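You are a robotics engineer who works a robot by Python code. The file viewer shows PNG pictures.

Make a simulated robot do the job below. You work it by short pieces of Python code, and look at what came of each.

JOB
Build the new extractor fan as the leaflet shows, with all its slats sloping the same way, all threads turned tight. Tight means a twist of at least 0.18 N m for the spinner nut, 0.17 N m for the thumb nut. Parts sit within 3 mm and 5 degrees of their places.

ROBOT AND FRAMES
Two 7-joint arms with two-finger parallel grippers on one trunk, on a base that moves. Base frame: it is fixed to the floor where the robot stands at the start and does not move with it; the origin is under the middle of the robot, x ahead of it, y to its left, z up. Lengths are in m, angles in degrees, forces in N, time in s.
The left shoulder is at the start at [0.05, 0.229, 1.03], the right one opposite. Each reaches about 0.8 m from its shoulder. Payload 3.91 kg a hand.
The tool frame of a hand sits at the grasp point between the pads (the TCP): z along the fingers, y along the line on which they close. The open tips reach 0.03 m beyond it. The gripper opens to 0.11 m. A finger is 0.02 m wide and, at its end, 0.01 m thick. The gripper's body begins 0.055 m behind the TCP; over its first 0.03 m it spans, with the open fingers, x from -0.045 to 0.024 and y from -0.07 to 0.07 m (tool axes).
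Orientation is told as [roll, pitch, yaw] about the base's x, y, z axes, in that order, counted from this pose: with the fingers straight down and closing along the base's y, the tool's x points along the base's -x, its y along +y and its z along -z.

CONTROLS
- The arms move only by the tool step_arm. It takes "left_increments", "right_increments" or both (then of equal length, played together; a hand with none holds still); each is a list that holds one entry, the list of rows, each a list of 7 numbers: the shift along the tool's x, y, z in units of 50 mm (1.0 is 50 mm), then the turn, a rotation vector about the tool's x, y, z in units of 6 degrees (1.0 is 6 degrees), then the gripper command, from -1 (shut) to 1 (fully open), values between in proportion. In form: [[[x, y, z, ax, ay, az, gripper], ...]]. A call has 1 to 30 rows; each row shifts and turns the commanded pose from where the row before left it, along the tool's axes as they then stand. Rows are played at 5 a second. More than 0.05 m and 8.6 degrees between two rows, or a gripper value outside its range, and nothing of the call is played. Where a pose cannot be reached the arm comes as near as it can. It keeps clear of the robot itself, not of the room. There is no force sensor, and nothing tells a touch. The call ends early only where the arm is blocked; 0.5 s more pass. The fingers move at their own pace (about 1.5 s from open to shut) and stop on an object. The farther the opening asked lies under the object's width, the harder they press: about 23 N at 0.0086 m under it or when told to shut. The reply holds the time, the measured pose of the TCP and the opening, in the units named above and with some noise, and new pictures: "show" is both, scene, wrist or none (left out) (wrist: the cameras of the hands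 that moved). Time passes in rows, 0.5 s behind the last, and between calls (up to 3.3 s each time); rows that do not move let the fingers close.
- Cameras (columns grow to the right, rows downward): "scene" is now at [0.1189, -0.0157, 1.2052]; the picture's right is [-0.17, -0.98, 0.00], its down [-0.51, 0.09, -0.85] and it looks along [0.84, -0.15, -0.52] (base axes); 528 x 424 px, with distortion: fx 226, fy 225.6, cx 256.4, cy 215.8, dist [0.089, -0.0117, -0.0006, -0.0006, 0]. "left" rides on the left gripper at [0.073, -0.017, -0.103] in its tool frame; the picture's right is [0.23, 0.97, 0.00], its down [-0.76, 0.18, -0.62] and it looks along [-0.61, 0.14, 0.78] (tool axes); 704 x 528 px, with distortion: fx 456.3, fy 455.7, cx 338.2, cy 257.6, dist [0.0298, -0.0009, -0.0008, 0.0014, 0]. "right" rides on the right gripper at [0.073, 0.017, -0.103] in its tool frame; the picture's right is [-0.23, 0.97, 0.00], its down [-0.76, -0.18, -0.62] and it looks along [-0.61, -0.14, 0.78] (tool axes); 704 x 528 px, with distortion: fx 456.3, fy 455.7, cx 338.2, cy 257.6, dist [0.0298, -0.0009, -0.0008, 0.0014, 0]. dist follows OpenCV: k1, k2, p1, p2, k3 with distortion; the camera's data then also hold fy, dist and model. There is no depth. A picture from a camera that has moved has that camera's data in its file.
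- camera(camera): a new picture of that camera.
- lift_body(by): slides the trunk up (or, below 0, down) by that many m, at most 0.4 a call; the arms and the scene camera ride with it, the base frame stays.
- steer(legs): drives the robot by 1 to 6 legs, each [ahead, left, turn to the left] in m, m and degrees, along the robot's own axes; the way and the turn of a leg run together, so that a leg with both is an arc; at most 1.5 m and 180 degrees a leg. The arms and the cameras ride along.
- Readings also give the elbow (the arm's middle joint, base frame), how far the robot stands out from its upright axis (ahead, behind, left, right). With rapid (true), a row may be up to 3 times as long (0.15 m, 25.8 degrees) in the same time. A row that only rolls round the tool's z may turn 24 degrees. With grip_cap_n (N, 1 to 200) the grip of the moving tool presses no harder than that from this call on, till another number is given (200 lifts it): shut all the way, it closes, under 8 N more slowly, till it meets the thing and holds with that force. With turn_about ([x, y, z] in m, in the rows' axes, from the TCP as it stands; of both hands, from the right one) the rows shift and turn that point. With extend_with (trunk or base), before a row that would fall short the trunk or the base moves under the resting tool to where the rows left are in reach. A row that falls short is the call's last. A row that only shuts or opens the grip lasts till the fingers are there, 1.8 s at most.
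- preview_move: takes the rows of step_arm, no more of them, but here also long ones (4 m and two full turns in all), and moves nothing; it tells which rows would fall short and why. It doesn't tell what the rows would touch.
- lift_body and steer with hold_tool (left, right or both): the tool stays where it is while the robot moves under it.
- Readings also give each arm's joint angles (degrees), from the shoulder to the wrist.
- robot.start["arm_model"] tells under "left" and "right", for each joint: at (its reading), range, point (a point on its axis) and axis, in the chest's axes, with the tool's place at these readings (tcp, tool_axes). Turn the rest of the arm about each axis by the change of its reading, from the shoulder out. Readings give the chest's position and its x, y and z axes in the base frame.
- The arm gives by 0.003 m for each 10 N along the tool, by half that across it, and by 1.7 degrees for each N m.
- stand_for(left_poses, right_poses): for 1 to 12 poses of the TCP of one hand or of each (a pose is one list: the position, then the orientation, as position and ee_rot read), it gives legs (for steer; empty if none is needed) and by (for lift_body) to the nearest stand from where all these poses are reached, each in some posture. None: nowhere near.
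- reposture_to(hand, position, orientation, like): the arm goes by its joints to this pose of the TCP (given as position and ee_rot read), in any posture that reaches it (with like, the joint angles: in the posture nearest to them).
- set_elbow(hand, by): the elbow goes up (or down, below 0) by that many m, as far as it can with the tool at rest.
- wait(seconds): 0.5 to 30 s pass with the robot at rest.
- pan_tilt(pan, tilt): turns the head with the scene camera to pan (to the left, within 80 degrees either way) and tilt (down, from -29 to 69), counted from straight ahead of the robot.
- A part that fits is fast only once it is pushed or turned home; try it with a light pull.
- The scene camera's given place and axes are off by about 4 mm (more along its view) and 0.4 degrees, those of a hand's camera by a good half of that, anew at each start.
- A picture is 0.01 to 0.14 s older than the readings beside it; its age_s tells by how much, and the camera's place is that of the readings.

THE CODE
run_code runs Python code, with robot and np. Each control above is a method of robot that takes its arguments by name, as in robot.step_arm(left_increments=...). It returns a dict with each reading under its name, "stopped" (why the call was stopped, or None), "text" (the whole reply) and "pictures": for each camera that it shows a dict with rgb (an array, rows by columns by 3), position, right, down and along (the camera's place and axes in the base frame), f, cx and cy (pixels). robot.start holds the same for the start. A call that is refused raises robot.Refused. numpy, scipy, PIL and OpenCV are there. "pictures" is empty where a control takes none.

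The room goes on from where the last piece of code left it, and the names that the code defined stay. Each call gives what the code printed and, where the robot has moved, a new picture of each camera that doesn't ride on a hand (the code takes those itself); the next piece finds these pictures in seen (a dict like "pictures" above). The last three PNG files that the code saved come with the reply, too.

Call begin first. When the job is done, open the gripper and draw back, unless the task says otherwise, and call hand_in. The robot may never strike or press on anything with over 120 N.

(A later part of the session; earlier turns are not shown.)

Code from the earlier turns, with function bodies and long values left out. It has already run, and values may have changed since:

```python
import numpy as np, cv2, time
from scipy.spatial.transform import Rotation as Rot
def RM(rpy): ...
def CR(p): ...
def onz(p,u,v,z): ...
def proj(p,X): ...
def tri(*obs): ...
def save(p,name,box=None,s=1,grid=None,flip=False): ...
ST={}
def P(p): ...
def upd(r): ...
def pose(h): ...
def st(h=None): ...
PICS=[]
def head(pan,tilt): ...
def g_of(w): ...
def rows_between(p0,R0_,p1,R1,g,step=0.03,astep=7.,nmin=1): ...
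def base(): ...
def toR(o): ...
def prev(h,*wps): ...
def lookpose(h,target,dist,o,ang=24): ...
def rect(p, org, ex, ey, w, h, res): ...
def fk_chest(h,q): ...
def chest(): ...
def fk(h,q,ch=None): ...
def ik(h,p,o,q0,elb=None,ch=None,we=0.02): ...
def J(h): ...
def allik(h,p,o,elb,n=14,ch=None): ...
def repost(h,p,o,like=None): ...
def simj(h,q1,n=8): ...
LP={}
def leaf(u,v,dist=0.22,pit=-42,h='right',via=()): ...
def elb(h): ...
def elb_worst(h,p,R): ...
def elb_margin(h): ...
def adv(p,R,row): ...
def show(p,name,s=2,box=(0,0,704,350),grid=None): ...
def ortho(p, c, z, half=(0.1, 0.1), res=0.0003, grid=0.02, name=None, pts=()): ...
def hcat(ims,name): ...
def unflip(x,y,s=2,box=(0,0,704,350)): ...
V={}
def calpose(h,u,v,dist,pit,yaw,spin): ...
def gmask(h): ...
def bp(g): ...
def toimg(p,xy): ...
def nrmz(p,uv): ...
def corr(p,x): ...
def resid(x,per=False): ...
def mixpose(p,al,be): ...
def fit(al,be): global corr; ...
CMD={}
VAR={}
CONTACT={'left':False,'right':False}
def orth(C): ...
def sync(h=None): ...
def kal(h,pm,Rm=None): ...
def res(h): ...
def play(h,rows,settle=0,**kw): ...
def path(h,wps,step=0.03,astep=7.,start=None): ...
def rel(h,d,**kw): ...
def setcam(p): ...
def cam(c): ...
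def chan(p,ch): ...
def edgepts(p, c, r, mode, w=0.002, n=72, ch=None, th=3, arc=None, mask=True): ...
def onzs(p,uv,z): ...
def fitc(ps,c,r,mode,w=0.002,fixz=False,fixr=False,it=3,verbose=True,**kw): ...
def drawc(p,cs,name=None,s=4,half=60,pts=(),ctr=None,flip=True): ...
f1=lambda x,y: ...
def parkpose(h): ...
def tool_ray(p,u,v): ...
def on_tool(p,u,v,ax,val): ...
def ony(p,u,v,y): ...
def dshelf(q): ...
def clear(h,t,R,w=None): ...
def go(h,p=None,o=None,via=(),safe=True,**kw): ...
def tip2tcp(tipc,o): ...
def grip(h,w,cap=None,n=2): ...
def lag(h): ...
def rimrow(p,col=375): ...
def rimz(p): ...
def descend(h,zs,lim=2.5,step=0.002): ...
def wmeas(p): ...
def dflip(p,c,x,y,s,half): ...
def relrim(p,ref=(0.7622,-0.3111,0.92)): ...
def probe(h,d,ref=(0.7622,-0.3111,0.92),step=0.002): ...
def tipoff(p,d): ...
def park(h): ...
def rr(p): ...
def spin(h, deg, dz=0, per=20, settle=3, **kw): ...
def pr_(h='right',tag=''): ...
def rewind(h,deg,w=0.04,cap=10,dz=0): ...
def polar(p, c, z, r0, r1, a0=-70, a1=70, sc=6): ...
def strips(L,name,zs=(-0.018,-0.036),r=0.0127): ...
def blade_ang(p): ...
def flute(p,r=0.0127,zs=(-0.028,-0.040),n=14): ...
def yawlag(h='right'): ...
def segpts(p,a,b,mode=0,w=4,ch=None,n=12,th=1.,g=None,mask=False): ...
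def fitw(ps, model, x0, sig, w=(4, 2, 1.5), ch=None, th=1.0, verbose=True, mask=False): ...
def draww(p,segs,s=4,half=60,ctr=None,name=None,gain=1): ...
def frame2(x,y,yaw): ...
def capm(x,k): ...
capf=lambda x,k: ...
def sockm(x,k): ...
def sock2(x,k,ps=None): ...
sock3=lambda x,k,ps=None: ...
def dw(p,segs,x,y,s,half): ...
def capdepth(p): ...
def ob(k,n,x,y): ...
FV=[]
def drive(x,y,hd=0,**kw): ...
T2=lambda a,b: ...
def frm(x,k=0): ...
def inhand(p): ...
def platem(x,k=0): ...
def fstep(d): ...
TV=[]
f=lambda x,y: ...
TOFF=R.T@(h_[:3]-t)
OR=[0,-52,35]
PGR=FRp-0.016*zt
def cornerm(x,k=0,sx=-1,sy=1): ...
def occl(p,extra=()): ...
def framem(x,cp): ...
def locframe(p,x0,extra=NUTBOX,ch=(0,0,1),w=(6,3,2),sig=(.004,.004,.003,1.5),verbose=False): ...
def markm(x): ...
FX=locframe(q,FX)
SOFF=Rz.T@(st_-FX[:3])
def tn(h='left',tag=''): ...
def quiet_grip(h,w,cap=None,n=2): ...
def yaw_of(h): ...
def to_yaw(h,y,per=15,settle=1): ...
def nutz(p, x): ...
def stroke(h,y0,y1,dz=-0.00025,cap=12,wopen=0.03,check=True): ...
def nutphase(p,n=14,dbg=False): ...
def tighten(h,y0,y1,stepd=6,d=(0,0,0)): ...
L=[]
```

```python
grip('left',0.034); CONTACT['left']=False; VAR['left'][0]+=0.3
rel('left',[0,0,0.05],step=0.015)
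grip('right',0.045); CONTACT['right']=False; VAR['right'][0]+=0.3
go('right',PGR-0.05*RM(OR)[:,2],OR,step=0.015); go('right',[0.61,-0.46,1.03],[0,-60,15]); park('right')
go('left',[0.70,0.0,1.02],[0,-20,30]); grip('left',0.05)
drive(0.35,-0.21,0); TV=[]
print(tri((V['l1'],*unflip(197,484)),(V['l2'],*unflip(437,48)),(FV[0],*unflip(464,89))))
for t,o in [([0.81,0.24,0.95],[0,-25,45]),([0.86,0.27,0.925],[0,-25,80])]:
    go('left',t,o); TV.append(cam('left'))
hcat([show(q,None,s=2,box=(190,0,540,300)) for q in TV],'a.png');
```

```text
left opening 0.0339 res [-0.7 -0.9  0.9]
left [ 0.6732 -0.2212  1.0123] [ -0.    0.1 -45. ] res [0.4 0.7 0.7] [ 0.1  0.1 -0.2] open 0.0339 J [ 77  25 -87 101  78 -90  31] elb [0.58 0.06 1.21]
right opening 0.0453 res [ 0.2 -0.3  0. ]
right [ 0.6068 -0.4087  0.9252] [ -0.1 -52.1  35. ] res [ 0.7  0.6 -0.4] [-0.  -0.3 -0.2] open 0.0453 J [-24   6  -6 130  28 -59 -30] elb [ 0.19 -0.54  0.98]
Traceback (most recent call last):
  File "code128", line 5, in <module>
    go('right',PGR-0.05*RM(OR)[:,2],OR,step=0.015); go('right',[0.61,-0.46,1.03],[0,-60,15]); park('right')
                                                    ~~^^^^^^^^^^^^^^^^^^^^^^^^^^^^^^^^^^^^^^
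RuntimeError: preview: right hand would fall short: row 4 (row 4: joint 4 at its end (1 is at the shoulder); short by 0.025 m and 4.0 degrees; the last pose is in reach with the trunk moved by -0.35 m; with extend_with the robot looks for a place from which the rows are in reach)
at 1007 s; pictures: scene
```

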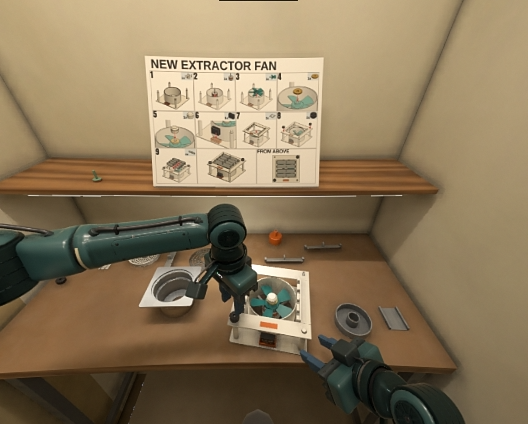

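```python
go('right',[0.625,-0.48,0.985],[0,-50,15],via=[([0.605,-0.44,0.94],None)]); park('right')
go('left',[0.70,0.0,1.02],[0,-20,30]); grip('left',0.05)
drive(0.35,-0.21,0); TV=[]
print(tri((V['l1'],*unflip(197,484)),(V['l2'],*unflip(437,48)),(FV[0],*unflip(464,89))))
for t,o in [([0.81,0.24,0.95],[0,-25,45]),([0.86,0.27,0.925],[0,-25,80])]:
    go('left',t,o,via=([([0.80,0.17,1.0],o)] if not TV else [])); TV.append(cam('left'))
hcat([show(q,None,s=2,box=(190,0,540,300)) for q in TV],'a.png');
```

```text
right [ 0.6251 -0.4806  0.9854] [  0.1 -50.   14.9] res [ 0.1 -1.   0.6] [0.2 0.  0. ] open 0.0453 J [-19   1   3 140  16 -73 -14] elb [ 0.22 -0.51  0.97]
right [ 0.6821 -0.4874  1.0499] [ -0.2 -64.7  -0. ] open 0.0453 J [-10.5, -3.2, -3.2, 138.6, -4.5, -63.3, -0.3] elb [ 0.26  -0.487  0.96 ]
[0.482, 0.295, 0.396, 0.295]
left [ 0.7    -0.0002  1.0203] [ -0.1 -20.1  30. ] res [ 0.  -0.2  0.4] [-0.  -0.2 -0.1] open 0.0339 J [ 71  60 -82 117  58 -86  88] elb [0.46 0.21 1.22]
left opening 0.0496 res [-0.  -0.3  0.3]
base [ 0.3488 -0.2087  0.3   ] out [0.485, 0.295, 0.55, 0.295]
(array([0.8552, 0.324 , 0.8605]), [1.3, 0.8, 0.5])
left [0.8095 0.2375 0.9493] [  0.1 -24.9  44.8] res [-0.2 -0.9 -0.2] [-0.   0.1 -0.1] open 0.0496 J [ 13  45  -9 101  27 -91  56] elb [0.47 0.24 1.06]
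left [0.8599 0.27   0.9251] [ -0.1 -25.   80.1] res [-0.1  0.   0.2] [-0.1 -0.1  0.1] open 0.0496 J [ 31  33 -13  74  11 -96  78] elb [0.55 0.19 1.06]
at 1029 s; pictures: scene, a.png
```

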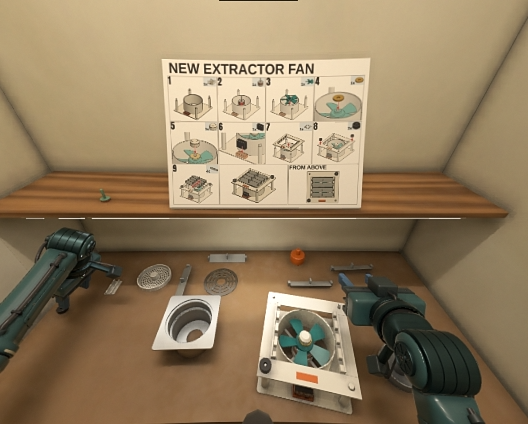

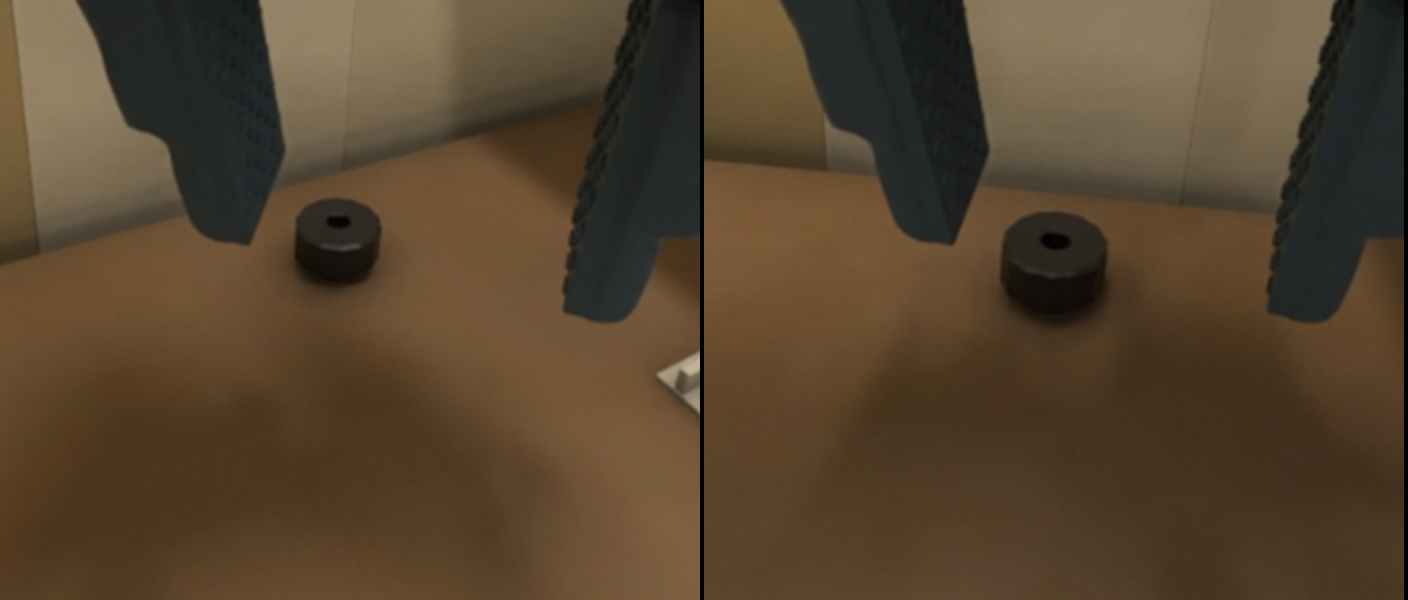

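```python
f=lambda x,y:unflip(x,y,2,(190,0,540,300))
n0,e=tri((TV[0],*f(338,221)),(TV[1],*f(1055-704,241))); print(n0,e)
th2=fitc(TV,n0,0.0033,1,w=0.0015,n=36)
grip('left',0.04); O=[0,-15,88]; tg=tip2tcp([th2[0],th2[1]+0.001,0.8555],O)
go('left',tg-0.018*RM(O)[:,2],O,step=0.015); p=cam('left'); h_=fitc([p],th2[:3],0.0033,1,w=0.002,n=36,fixz=True); print(clear('left',tg,RM(O)))
tg=tip2tcp([h_[0],h_[1]+0.001,0.8555],O); go('left',tg,O,step=0.006)
grip('left',0.03); grip('left',0.0,cap=200,n=3); zg=CMD['left'][0][2]; p0=cam('left')
rel('left',[0,-0.03,0.012],via=[(CMD['left'][0]+[0,0,0.008],None)],step=0.01,quiet=True); p1=cam('left')
hcat([show(q,None,s=2,box=(190,0,540,300)) for q in (p0,p1)],'a.png');
```

```text
[0.8507 0.321  0.8659] [0.3, 0.3]
circle [0.8507 0.321  0.8659 0.0032] n [36, 36] mad 0.33
left opening 0.0397 res [ 1.2  1.  -0.4]
left [0.8504 0.3096 0.9017] [ -0.1 -15.1  88. ] res [ 0.4  0.  -0.7] [ 0.1 -0.1  0. ] open 0.0397 J [ 34  34  -6  61  17 -93  76] elb [0.56 0.19 1.07]
circle [0.8503 0.3212 0.8659 0.0033] n [36] mad 0.09
{'shelf': np.float64(0.033458240058334074), 'wall': np.float64(0.011999706531321597), 'table': np.float64(0.003911809548974854)}
left [0.8501 0.3145 0.8842] [ -0. -15.  88.] res [ 0.1 -0.  -1.2] [ 0.2 -0.1  0.1] open 0.0397 J [ 34  33  -6  58  16 -89  75] elb [0.56 0.19 1.07]
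left opening 0.0299 res [-0.   0.5 -1.3]
left opening 0.0226 res [-0.   0.4 -1.4]
at 1037 s; pictures: scene, a.png
```

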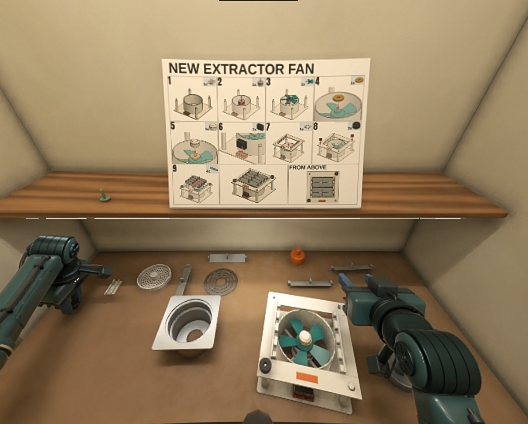

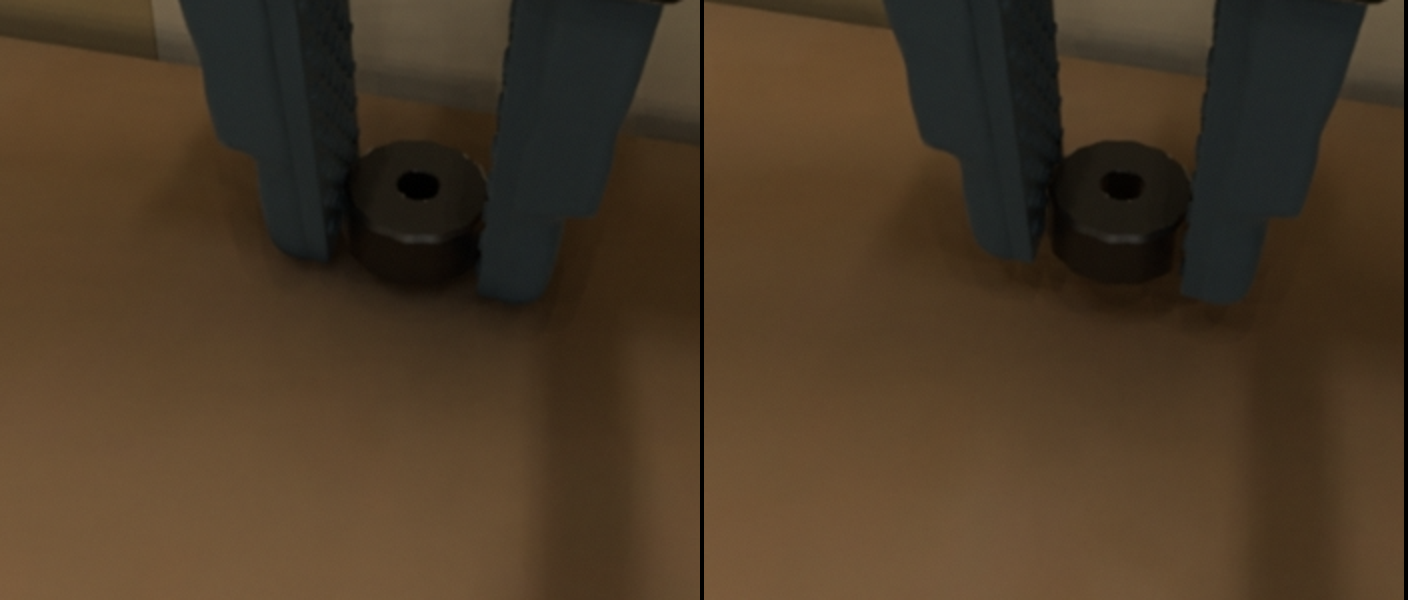

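```python
O=[0,-15,10]; go('left',[0.80,0.16,0.897],O,via=[([0.83,0.22,0.90],[0,-15,50])],step=0.02); cam('left')
CONTACT['left']=True; descend('left',[zg+0.002,zg-0.0005],lim=1.5); grip('left',0.04); CONTACT['left']=False
nc=CMD['left'][0]+0.03*RM(O)[:,2]; nc[2]=0.8657
go('left',[nc[0]-0.001,nc[1],0.90],[0,0,0],step=0.01,via=[(CMD['left'][0]+[0,0,0.018],None)]); p=cam('left'); h_=fitc([p],nc,0.0033,1,w=0.003,n=36,fixz=True)
go('left',[h_[0],h_[1],0.885],step=0.006); p=cam('left'); h_=fitc([p],h_[:3],0.0033,1,w=0.0015,n=36,fixz=True); print((h_[:3]-p['est'][0])*1e3)
rel('left',np.r_[(h_[:2]-p['est'][0][:2]),0],quiet=True)
grip('left',0.03); grip('left',0.0,cap=200,n=3); p0=cam('left'); h_=fitc([p0],h_[:3],0.0033,1,w=0.0015,n=36,fixz=True); t,R=p0['est']; TOFF=R.T@(h_[:3]-t); print(TOFF*1e3)
go('left',[0.78,0.05,1.02],via=[(CMD['left'][0]+[0,0,0.02],None),([0.79,0.14,1.0],None)],step=0.02); p1=cam('left'); t,R=p1['est']; h2=fitc([p1],t+R@TOFF,0.0033,1,w=0.0015,n=36,fixz=True); print(R.T@(h2[:3]-t)*1e3)
hcat([drawc(p0,[h_],s=4,half=80),drawc(p1,[h2],s=4,half=80)],'a.png');
```

```text
left [0.8003 0.1605 0.8971] [ -0. -15.  10.] res [0.8 1.1 0.2] [-0.   0.1  0.2] open 0.0226 J [ 13  43 -15  99  38 -85  27] elb [0.46 0.22 1.05]
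z 0.8862 lag [-0.8  0.5  0.1] [-0.01  0.07  0.15] 0.0226
z 0.8837 lag [-0.2  0.9  1.3] [-0.01  0.07  0.15] 0.0226
left opening 0.0395 res [-0.1  0.8  1.5]
left [0.8069 0.1621 0.9002] [-0. -0. -0.] res [-0.7  0.6  0.7] [-0.2 -0.1 -0.1] open 0.0395 J [ 25  41 -22  87  46 -98  14] elb [0.51 0.22 1.06]
circle [0.8079 0.1616 0.8657 0.0036] n [36] mad 0.1
left [0.8079 0.1617 0.8849] [-0.1 -0.1 -0. ] res [-0.1  0.4 -0.4] [-0.1 -0.1 -0.1] open 0.0395 J [ 25  40 -22  85  45 -95  13] elb [0.51 0.21 1.06]
circle [0.8084 0.1618 0.8657 0.0029] n [28] mad 0.17
[  0.6266   0.1578 -19.4533]
left opening 0.0295 res [ 1.6 -0.7 -1. ]
left opening 0.023 res [ 1.6 -0.7 -1. ]
circle [0.8084 0.1614 0.8657 0.0029] n [25] mad 0.13
[ 0.3828 -0.0921 19.3523]
left [0.7806 0.0498 1.0202] [-0.1 -0.1 -0.1] res [ 0.7 -0.3  0.3] [-0.2 -0.1 -0. ] open 0.023 J [  42   44  -38  108   62 -111   43] elb [0.56 0.23 1.11]
circle [0.7786 0.0494 1.0009 0.0035] n [36] mad 0.02
[ 1.1838 -0.2309 19.3507]
at 1060 s; pictures: scene, a.png
```

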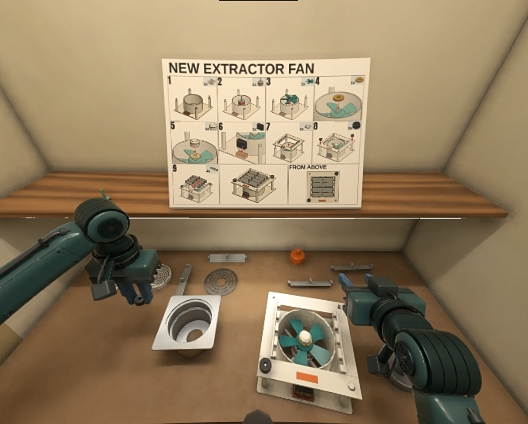

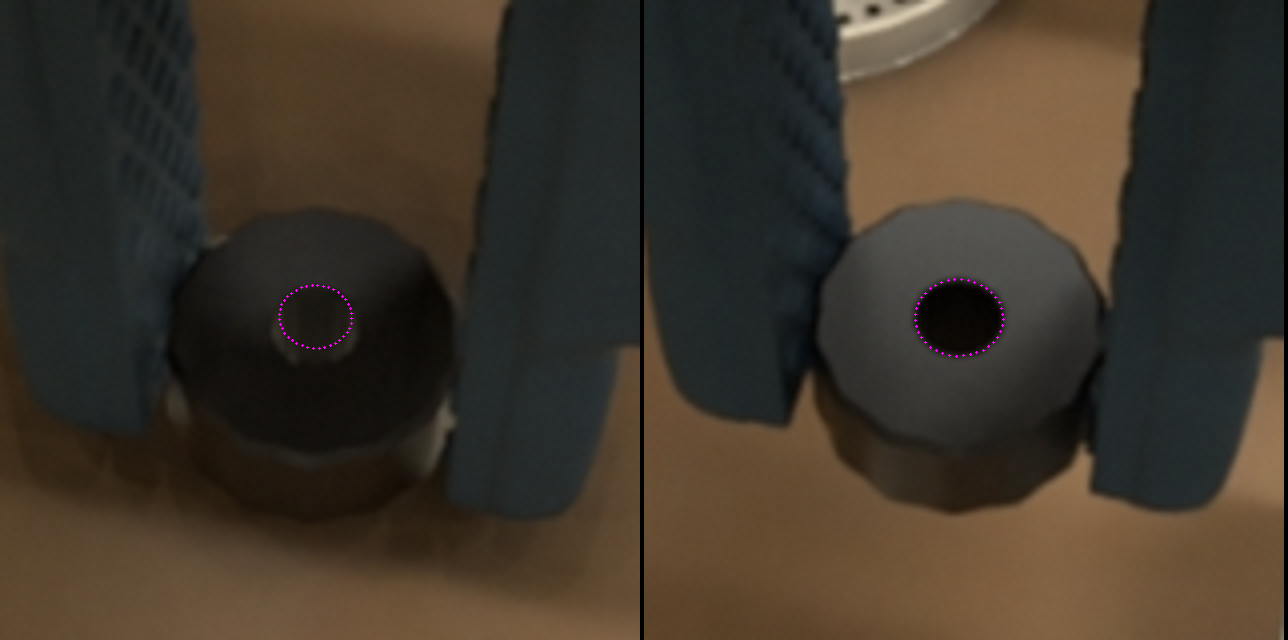

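```python
import inspect
st()
print(CMD, CONTACT, TOFF, SOFF, FX)
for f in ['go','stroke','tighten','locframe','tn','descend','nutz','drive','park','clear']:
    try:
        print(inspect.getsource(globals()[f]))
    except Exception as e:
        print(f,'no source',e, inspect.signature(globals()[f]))
```

```text
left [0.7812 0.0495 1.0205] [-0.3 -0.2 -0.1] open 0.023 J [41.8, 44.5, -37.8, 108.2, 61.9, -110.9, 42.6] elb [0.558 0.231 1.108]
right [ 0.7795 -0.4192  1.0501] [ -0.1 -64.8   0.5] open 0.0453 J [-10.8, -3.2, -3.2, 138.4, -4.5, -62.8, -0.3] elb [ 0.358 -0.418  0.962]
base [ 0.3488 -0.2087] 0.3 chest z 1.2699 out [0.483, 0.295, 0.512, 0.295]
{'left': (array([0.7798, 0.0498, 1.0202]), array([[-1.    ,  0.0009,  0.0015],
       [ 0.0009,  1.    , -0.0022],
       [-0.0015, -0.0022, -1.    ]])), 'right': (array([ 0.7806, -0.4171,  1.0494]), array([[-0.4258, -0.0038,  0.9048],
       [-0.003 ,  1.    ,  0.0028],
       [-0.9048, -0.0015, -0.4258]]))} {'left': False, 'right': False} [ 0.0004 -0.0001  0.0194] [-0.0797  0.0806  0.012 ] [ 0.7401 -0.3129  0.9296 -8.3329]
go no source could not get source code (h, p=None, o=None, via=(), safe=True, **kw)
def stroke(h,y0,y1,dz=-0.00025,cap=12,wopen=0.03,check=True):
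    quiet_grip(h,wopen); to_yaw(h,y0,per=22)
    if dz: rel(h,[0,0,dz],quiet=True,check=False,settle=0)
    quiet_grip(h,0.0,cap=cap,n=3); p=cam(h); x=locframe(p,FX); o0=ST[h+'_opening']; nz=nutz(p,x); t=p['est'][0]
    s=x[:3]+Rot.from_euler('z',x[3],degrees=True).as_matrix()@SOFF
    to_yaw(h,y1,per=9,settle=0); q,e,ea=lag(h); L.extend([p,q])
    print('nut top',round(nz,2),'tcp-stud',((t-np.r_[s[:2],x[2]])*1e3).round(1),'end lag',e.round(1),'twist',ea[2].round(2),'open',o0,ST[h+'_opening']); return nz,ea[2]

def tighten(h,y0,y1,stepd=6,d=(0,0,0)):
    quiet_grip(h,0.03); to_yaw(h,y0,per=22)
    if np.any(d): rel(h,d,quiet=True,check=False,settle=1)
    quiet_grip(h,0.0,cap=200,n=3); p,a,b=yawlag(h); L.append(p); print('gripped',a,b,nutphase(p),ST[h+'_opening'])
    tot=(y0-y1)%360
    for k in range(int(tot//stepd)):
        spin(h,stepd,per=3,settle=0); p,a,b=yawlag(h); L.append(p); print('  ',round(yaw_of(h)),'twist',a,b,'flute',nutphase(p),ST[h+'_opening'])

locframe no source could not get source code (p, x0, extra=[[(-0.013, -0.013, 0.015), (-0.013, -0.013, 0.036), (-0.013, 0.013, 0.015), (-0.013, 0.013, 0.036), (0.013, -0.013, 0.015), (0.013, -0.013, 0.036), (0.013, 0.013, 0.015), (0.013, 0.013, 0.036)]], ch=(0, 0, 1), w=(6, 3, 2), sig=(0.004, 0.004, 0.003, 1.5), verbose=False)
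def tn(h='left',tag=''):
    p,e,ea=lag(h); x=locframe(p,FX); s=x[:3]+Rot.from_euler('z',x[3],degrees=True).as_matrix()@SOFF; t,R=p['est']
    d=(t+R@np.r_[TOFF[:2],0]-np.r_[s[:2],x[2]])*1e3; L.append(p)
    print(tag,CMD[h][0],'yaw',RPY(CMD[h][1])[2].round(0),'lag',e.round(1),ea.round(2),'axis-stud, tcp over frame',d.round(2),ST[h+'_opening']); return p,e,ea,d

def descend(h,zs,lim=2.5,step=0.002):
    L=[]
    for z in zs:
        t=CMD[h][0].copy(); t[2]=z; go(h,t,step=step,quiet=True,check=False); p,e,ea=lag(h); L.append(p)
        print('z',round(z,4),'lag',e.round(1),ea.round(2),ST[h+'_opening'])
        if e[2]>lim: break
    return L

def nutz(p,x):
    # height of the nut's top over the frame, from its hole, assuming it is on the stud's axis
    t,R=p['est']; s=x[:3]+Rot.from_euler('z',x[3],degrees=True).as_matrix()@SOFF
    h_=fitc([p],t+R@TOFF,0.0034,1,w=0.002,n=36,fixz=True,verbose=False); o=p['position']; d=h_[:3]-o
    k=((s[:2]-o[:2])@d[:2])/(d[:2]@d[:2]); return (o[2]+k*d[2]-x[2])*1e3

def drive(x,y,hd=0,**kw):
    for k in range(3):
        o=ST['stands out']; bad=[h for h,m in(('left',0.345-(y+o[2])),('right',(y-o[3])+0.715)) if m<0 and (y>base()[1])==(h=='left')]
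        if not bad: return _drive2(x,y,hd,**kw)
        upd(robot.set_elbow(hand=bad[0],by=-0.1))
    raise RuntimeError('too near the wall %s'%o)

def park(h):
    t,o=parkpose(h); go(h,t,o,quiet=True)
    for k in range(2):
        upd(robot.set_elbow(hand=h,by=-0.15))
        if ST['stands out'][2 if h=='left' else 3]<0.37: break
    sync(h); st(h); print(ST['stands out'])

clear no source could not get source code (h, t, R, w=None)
at 1060 s; pictures: none, as the robot has not moved
```

```python
show(LP['e'],'a.png'); show(LP['d'],'b.png')
p=cam('scene'); save(p['rgb'],'c.png') if False else None
from PIL import Image
Image.fromarray(p['rgb']).resize((1056,848)).save('c.png')
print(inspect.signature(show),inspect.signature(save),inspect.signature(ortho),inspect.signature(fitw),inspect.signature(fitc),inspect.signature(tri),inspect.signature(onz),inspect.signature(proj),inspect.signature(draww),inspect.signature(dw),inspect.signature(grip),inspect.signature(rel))
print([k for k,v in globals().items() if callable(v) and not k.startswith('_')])
```

```text
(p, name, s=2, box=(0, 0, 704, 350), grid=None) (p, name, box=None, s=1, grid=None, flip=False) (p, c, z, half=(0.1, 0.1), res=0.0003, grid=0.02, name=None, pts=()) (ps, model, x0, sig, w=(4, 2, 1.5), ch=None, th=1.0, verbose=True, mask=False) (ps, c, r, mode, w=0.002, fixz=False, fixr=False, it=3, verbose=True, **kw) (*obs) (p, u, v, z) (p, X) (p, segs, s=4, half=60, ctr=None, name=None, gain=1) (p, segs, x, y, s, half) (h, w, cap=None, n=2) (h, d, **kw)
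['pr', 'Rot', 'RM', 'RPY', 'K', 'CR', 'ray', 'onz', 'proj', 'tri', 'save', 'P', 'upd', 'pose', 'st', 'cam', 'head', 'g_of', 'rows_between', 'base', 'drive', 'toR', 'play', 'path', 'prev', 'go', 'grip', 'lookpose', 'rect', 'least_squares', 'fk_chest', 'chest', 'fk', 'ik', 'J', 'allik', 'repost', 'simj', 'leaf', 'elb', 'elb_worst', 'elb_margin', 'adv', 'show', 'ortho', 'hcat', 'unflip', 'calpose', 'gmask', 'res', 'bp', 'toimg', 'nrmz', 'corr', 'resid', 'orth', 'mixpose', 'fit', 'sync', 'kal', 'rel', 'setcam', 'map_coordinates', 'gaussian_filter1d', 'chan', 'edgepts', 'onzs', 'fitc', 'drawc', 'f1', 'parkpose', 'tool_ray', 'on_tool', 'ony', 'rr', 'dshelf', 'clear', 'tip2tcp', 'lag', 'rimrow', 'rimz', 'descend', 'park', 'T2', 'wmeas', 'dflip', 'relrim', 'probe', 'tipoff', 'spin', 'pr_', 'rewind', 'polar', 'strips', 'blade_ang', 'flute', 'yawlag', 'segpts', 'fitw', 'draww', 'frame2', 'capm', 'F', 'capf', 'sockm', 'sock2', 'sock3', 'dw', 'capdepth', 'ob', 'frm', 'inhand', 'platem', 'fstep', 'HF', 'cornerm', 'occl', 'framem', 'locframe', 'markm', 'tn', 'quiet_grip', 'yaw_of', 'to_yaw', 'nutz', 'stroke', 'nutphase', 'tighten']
at 1060 s; pictures: a.png, b.png, c.png
```

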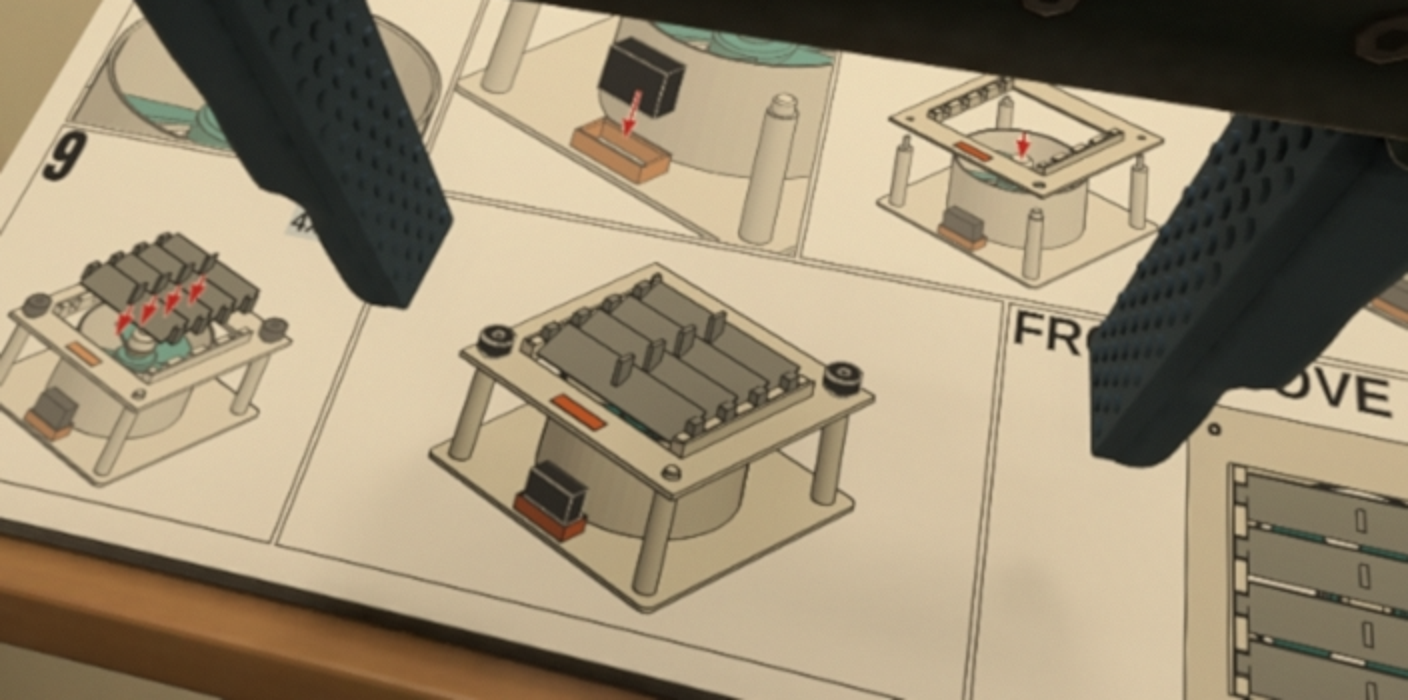

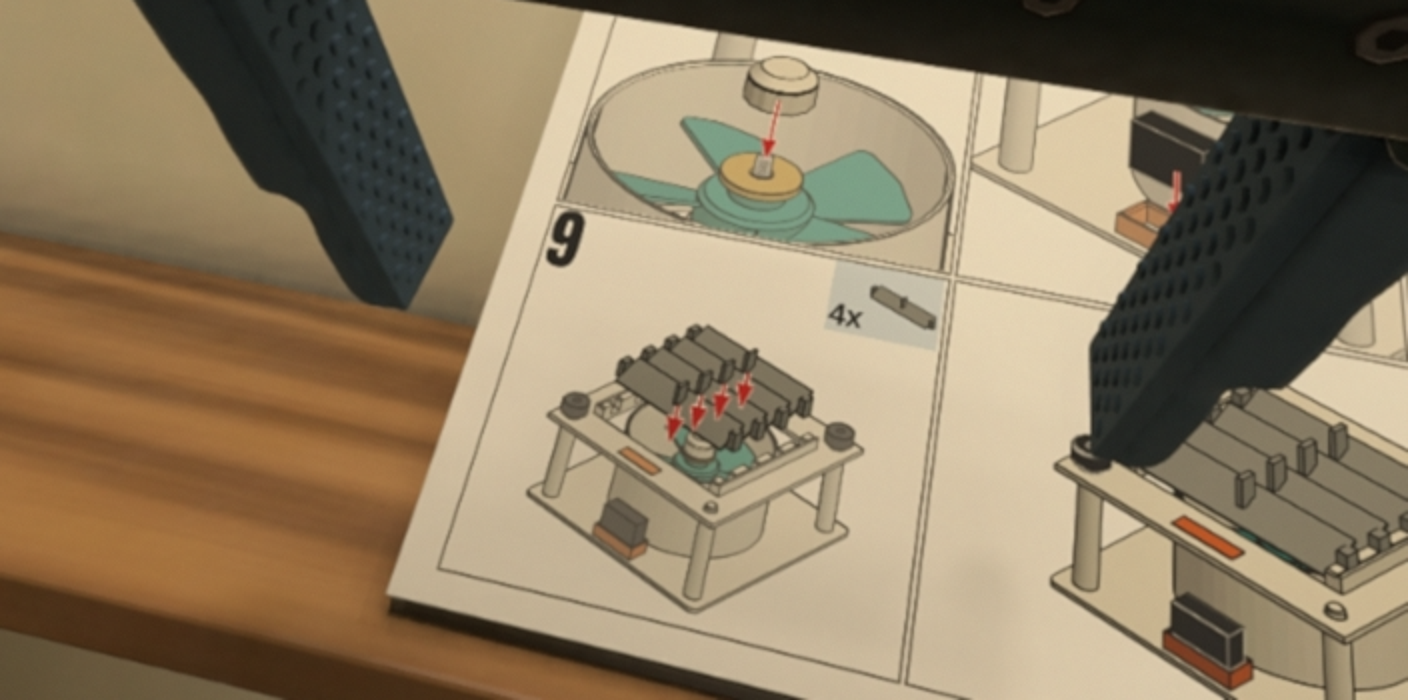

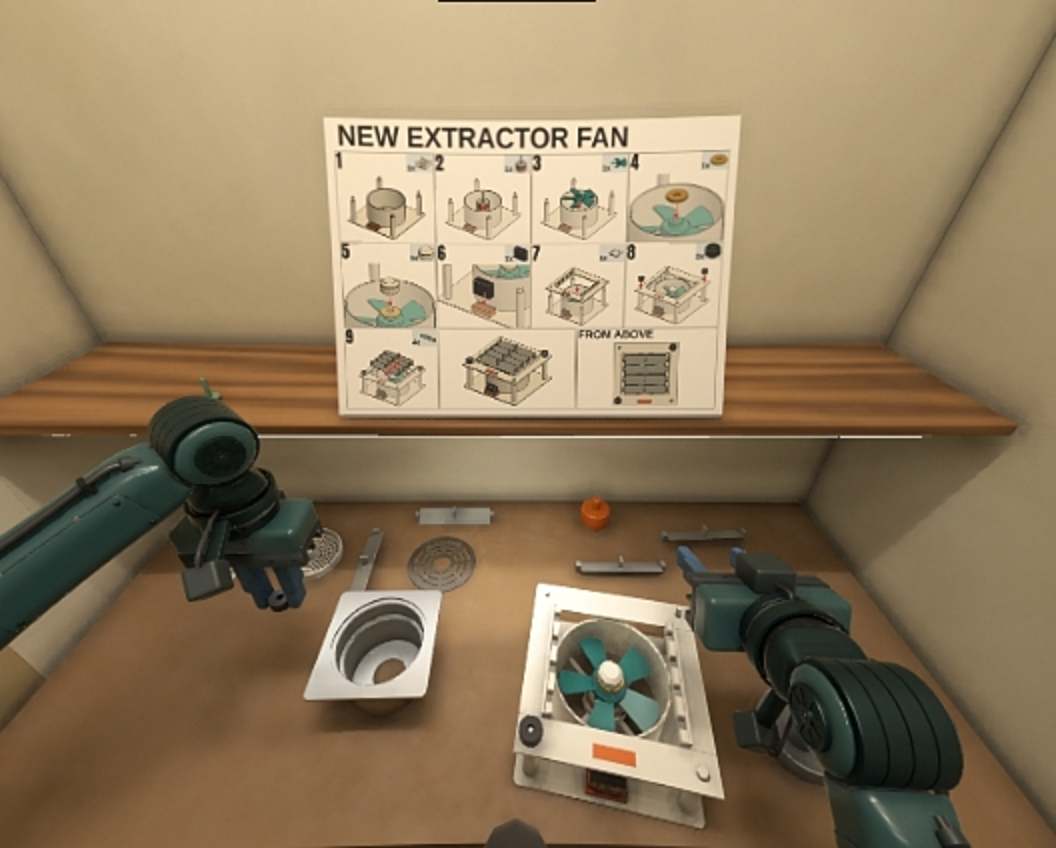

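```python
TOFF=np.array([0.0012,-0.0002,0.01935])
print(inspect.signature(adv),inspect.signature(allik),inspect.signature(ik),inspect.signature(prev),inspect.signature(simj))
go('left',[0.74,-0.05,1.05],[0,0,0])
drive(0.27,-0.335,0); st()
```

```text
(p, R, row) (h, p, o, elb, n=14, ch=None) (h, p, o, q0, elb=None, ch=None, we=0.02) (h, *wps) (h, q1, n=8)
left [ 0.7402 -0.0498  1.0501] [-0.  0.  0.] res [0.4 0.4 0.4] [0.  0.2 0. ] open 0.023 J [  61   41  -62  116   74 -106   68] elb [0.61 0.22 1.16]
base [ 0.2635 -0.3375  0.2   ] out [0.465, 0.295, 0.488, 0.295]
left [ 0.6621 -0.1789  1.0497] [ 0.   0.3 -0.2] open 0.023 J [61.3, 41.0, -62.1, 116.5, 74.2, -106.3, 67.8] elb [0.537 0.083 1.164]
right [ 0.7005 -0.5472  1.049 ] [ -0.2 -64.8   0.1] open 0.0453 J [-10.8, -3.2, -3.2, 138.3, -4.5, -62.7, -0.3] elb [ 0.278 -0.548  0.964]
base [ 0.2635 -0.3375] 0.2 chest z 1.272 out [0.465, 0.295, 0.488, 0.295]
at 1065 s; pictures: scene
```

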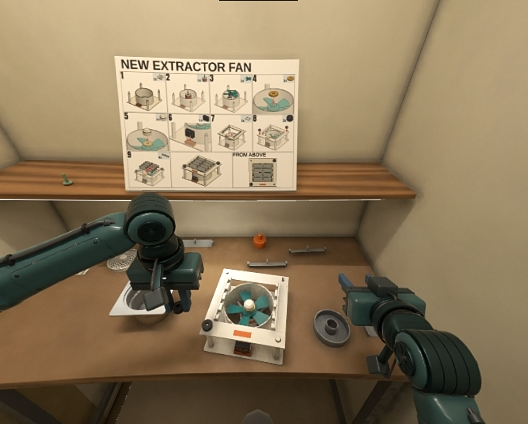

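```python
go('left',[0.70,-0.30,1.02],[0,0,0]); p=cam('left'); x=locframe(p,FX,verbose=True); print(x); P0=p
go('left',[0.795,-0.40,1.0],[0,0,-8.5]); p=cam('left'); x2=locframe(p,x,verbose=True); print(x2)
show(P0,'a.png',s=1.5,box=(0,0,704,528)); show(p,'b.png',s=2)
```

```text
left [ 0.7012 -0.299   1.0205] [ 0.1 -0.1 -0.2] res [1.  0.9 0.4] [ 0.1 -0.  -0.1] open 0.023 J [  68   20  -74   97   70 -100   73] elb [ 0.6  -0.02  1.17]
fit [ 0.7401 -0.3151  0.9285 -9.5127] n 76 mad px 0.12
[ 0.7401 -0.3151  0.9285 -9.5127]
left [ 0.7953 -0.4001  1.0002] [ 0.1 -0.1 -8.4] res [ 0.6 -0.2  0.3] [ 0.1 -0.1  0.2] open 0.023 J [ 74  -6 -77  52  68 -91  48] elb [ 0.61 -0.16  1.19]
fit [ 0.7408 -0.3148  0.9276 -9.3996] n 46 mad px 0.05
[ 0.7408 -0.3148  0.9276 -9.3996]
at 1069 s; pictures: scene, a.png, b.png
```

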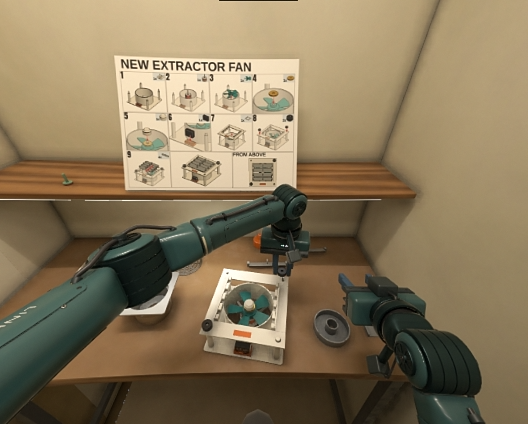

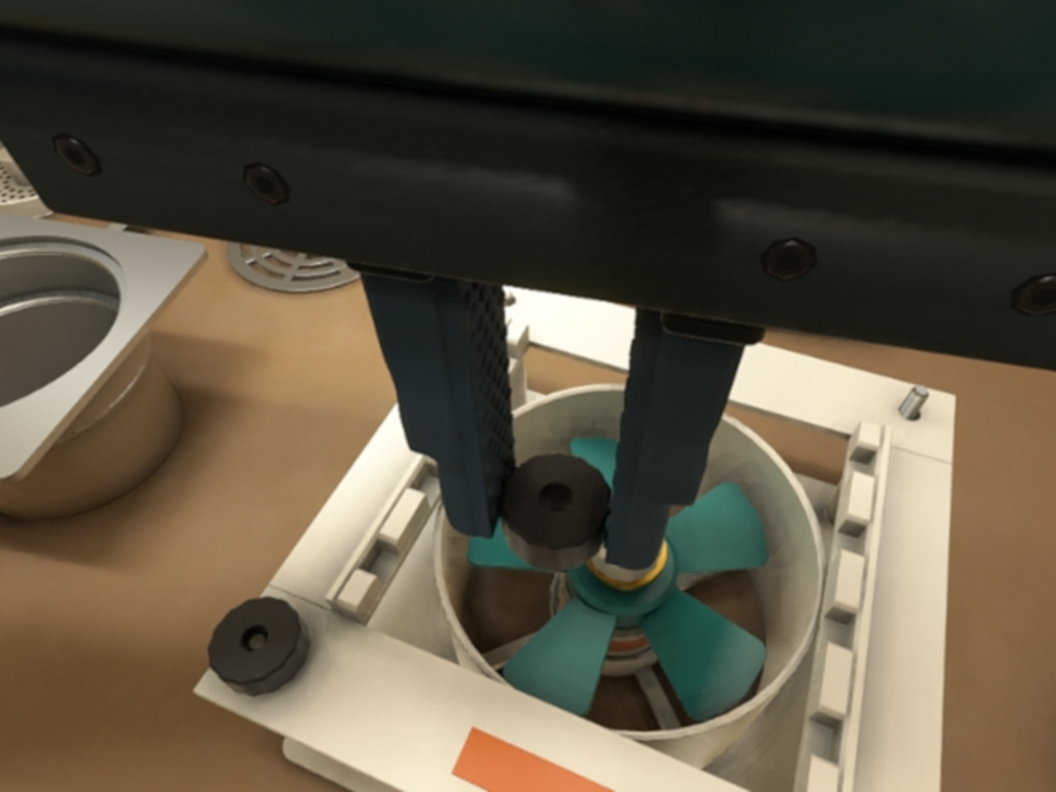

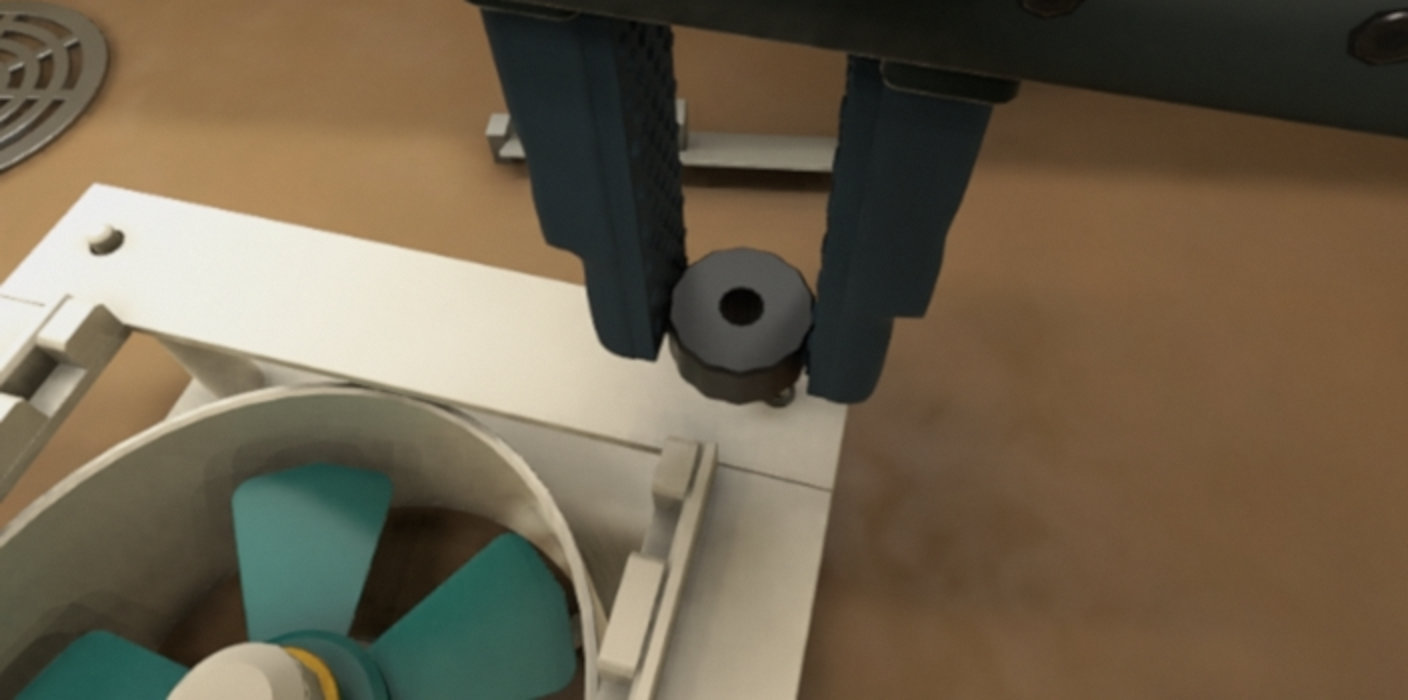

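```python
FX=x2.copy(); SOFF=np.array([0.08,-0.08,0.012])
def fpt(x,l): return x[:3]+Rot.from_euler('z',x[3],degrees=True).as_matrix()@np.array(l)
S=fpt(FX,SOFF); print(S)
VV=[]
for yw in (-8.5,-50,-90):
    go('left',[S[0],S[1],0.992],[0,0,yw],quiet=True); p=cam('left'); x=locframe(p,FX,verbose=True); VV.append((p,x))
    t,R=p['est']; h_=fitc([p],t+R@TOFF,0.0034,1,w=0.002,n=36,fixz=True,verbose=False); print('hole',R.T@(h_[:3]-t),h_[3:], 'stud',fpt(x,SOFF), t)
ims=[]
for p,x in VV:
    u,v=proj(p,fpt(x,SOFF)).ravel()[:2]; print(u,v)
    im=Image.fromarray(p['rgb']).crop((int(u)-50,int(v)-40,int(u)+50,int(v)+80)).resize((500,600),Image.BICUBIC)
    from PIL import ImageDraw
    d=ImageDraw.Draw(im)
    for l in (SOFF,[0.08,-0.08,0]):
        a,b=proj(p,fpt(x,l)).ravel()[:2]; a=(a-int(u)+50+.5)*5; b=(b-int(v)+40+.5)*5; d.ellipse((a-2,b-2,a+2,b+2),fill='red')
    ims.append(np.array(im)[::-1,::-1])
Image.fromarray(np.hstack(ims)).save('a.png')
```

```text
[ 0.8067 -0.4068  0.9396]
fit [ 0.7408 -0.3148  0.9276 -9.5177] n 34 mad px 0.04
hole [ 0.0011 -0.0002  0.0194] [0.0035] stud [ 0.8065 -0.4069  0.9396] [ 0.8069 -0.4066  0.9927]
fit [ 0.7404 -0.3156  0.9277 -9.517 ] n 40 mad px 0.03
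hole [ 0.0011 -0.0002  0.0194] [0.0035] stud [ 0.806  -0.4078  0.9397] [ 0.8068 -0.4067  0.9918]
fit [ 0.7402 -0.3157  0.9278 -9.4592] n 36 mad px 0.04
hole [ 0.0012 -0.0002  0.0193] [0.0035] stud [ 0.8059 -0.4077  0.9398] [ 0.8068 -0.4065  0.9914]
332.2549869767379 150.6103232061581
330.1244810619443 153.4280652083571
330.8174337741347 156.5368879376148
at 1073 s; pictures: scene, a.png
```

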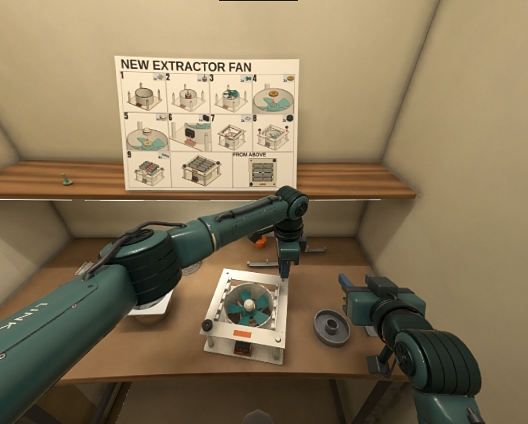

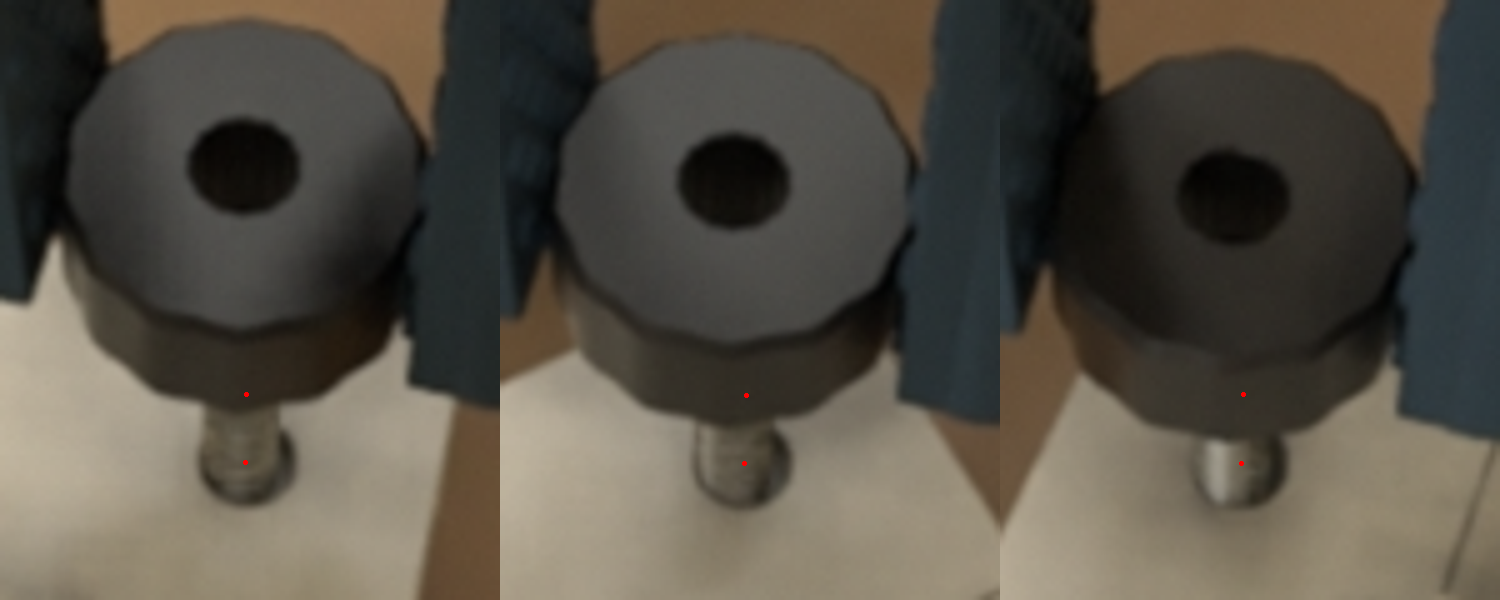

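```python
SOFF=np.array([0.0804,-0.0795,0.012]); TOFF=np.array([0.00113,-0.0002,0.01935]); FX=np.array([0.7405,-0.3153,0.9277,-9.5]); L=[]
S=fpt(FX,SOFF)
go('left',[S[0]+0.0011,S[1],0.984],[0,0,-8.5],quiet=True); p,e,ea,d=tn()
for z in (0.979,0.977):
    t=CMD['left'][0].copy(); t[:2]-=d[:2]*1e-3*0.8; t[2]=z; go('left',t,quiet=True,step=0.003); p,e,ea,d=tn()
show(p,'a.png',s=3,box=(200,50,500,300))
```

```text
[ 0.8074 -0.4069  0.9844] yaw -9.0 lag [-0.5  0.1  0.6] [-0.08  0.01 -0.08] axis-stud, tcp over frame [-1.04  0.03 56.81] 0.023
 [ 0.8082 -0.4069  0.9791] yaw -9.0 lag [0.  0.3 1.1] [ 0.14  0.08 -0.18] axis-stud, tcp over frame [-0.3   0.28 51.56] 0.023
 [ 0.8085 -0.4071  0.9771] yaw -9.0 lag [1.1 0.4 0.6] [ 0.14  0.08 -0.18] axis-stud, tcp over frame [ 0.63 -0.02 49.5 ] 0.023
at 1079 s; pictures: scene, a.png
```

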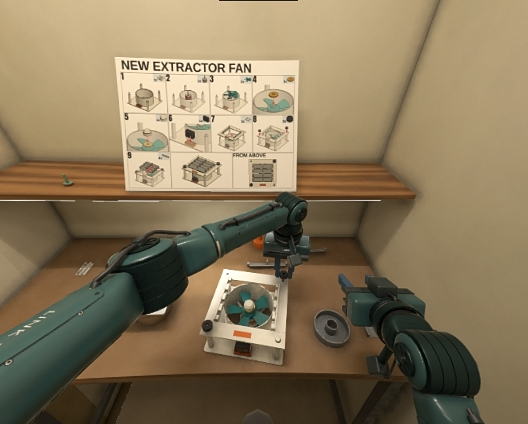

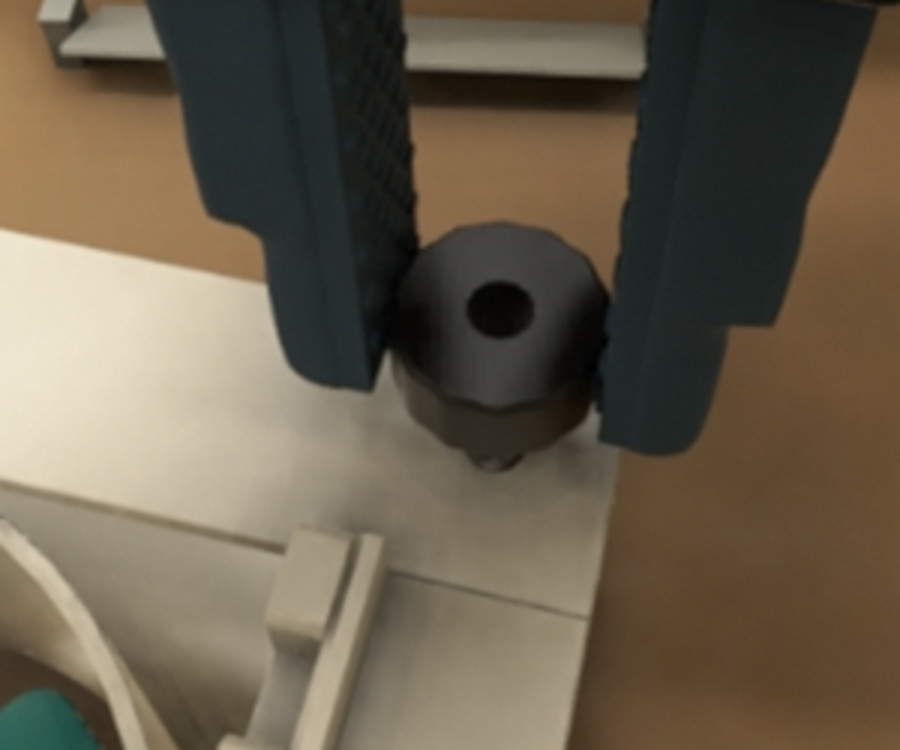

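```python
CONTACT['left']=True
for z in (0.974,0.972,0.970,0.968,0.966,0.9645):
    go('left',[0.8082,-0.4071,z],quiet=True,step=0.002,check=False); p,e,ea,d=tn()
    if e[2]>2.6: break
show(p,'a.png',s=3,box=(200,50,500,300))
```

```text
[ 0.8082 -0.4071  0.974 ] yaw -9.0 lag [ 1.2 -0.2  0.5] [ 0.14  0.08 -0.18] axis-stud, tcp over frame [ 0.31 -0.11 46.43] 0.023
 [ 0.8082 -0.4071  0.972 ] yaw -9.0 lag [1.2 0.2 0.4] [ 0.14  0.08 -0.18] axis-stud, tcp over frame [ 0.72  0.22 44.38] 0.023
 [ 0.8082 -0.4071  0.97  ] yaw -9.0 lag [1.3 0.3 0. ] [ 0.14  0.08 -0.18] axis-stud, tcp over frame [ 0.81  0.24 42.07] 0.023
 [ 0.8082 -0.4071  0.968 ] yaw -9.0 lag [1.6 0.7 0.2] [ 0.14  0.08 -0.18] axis-stud, tcp over frame [ 0.26 -0.24 40.05] 0.023
 [ 0.8082 -0.4071  0.966 ] yaw -9.0 lag [1.4 0.5 1. ] [ 0.14  0.08 -0.18] axis-stud, tcp over frame [ 0.13  0.04 38.84] 0.023
 [ 0.8082 -0.4071  0.9645] yaw -9.0 lag [1.4 0.5 2.5] [ 0.14  0.08 -0.18] axis-stud, tcp over frame [ 0.12  0.04 38.85] 0.023
at 1084 s; pictures: scene, a.png
```

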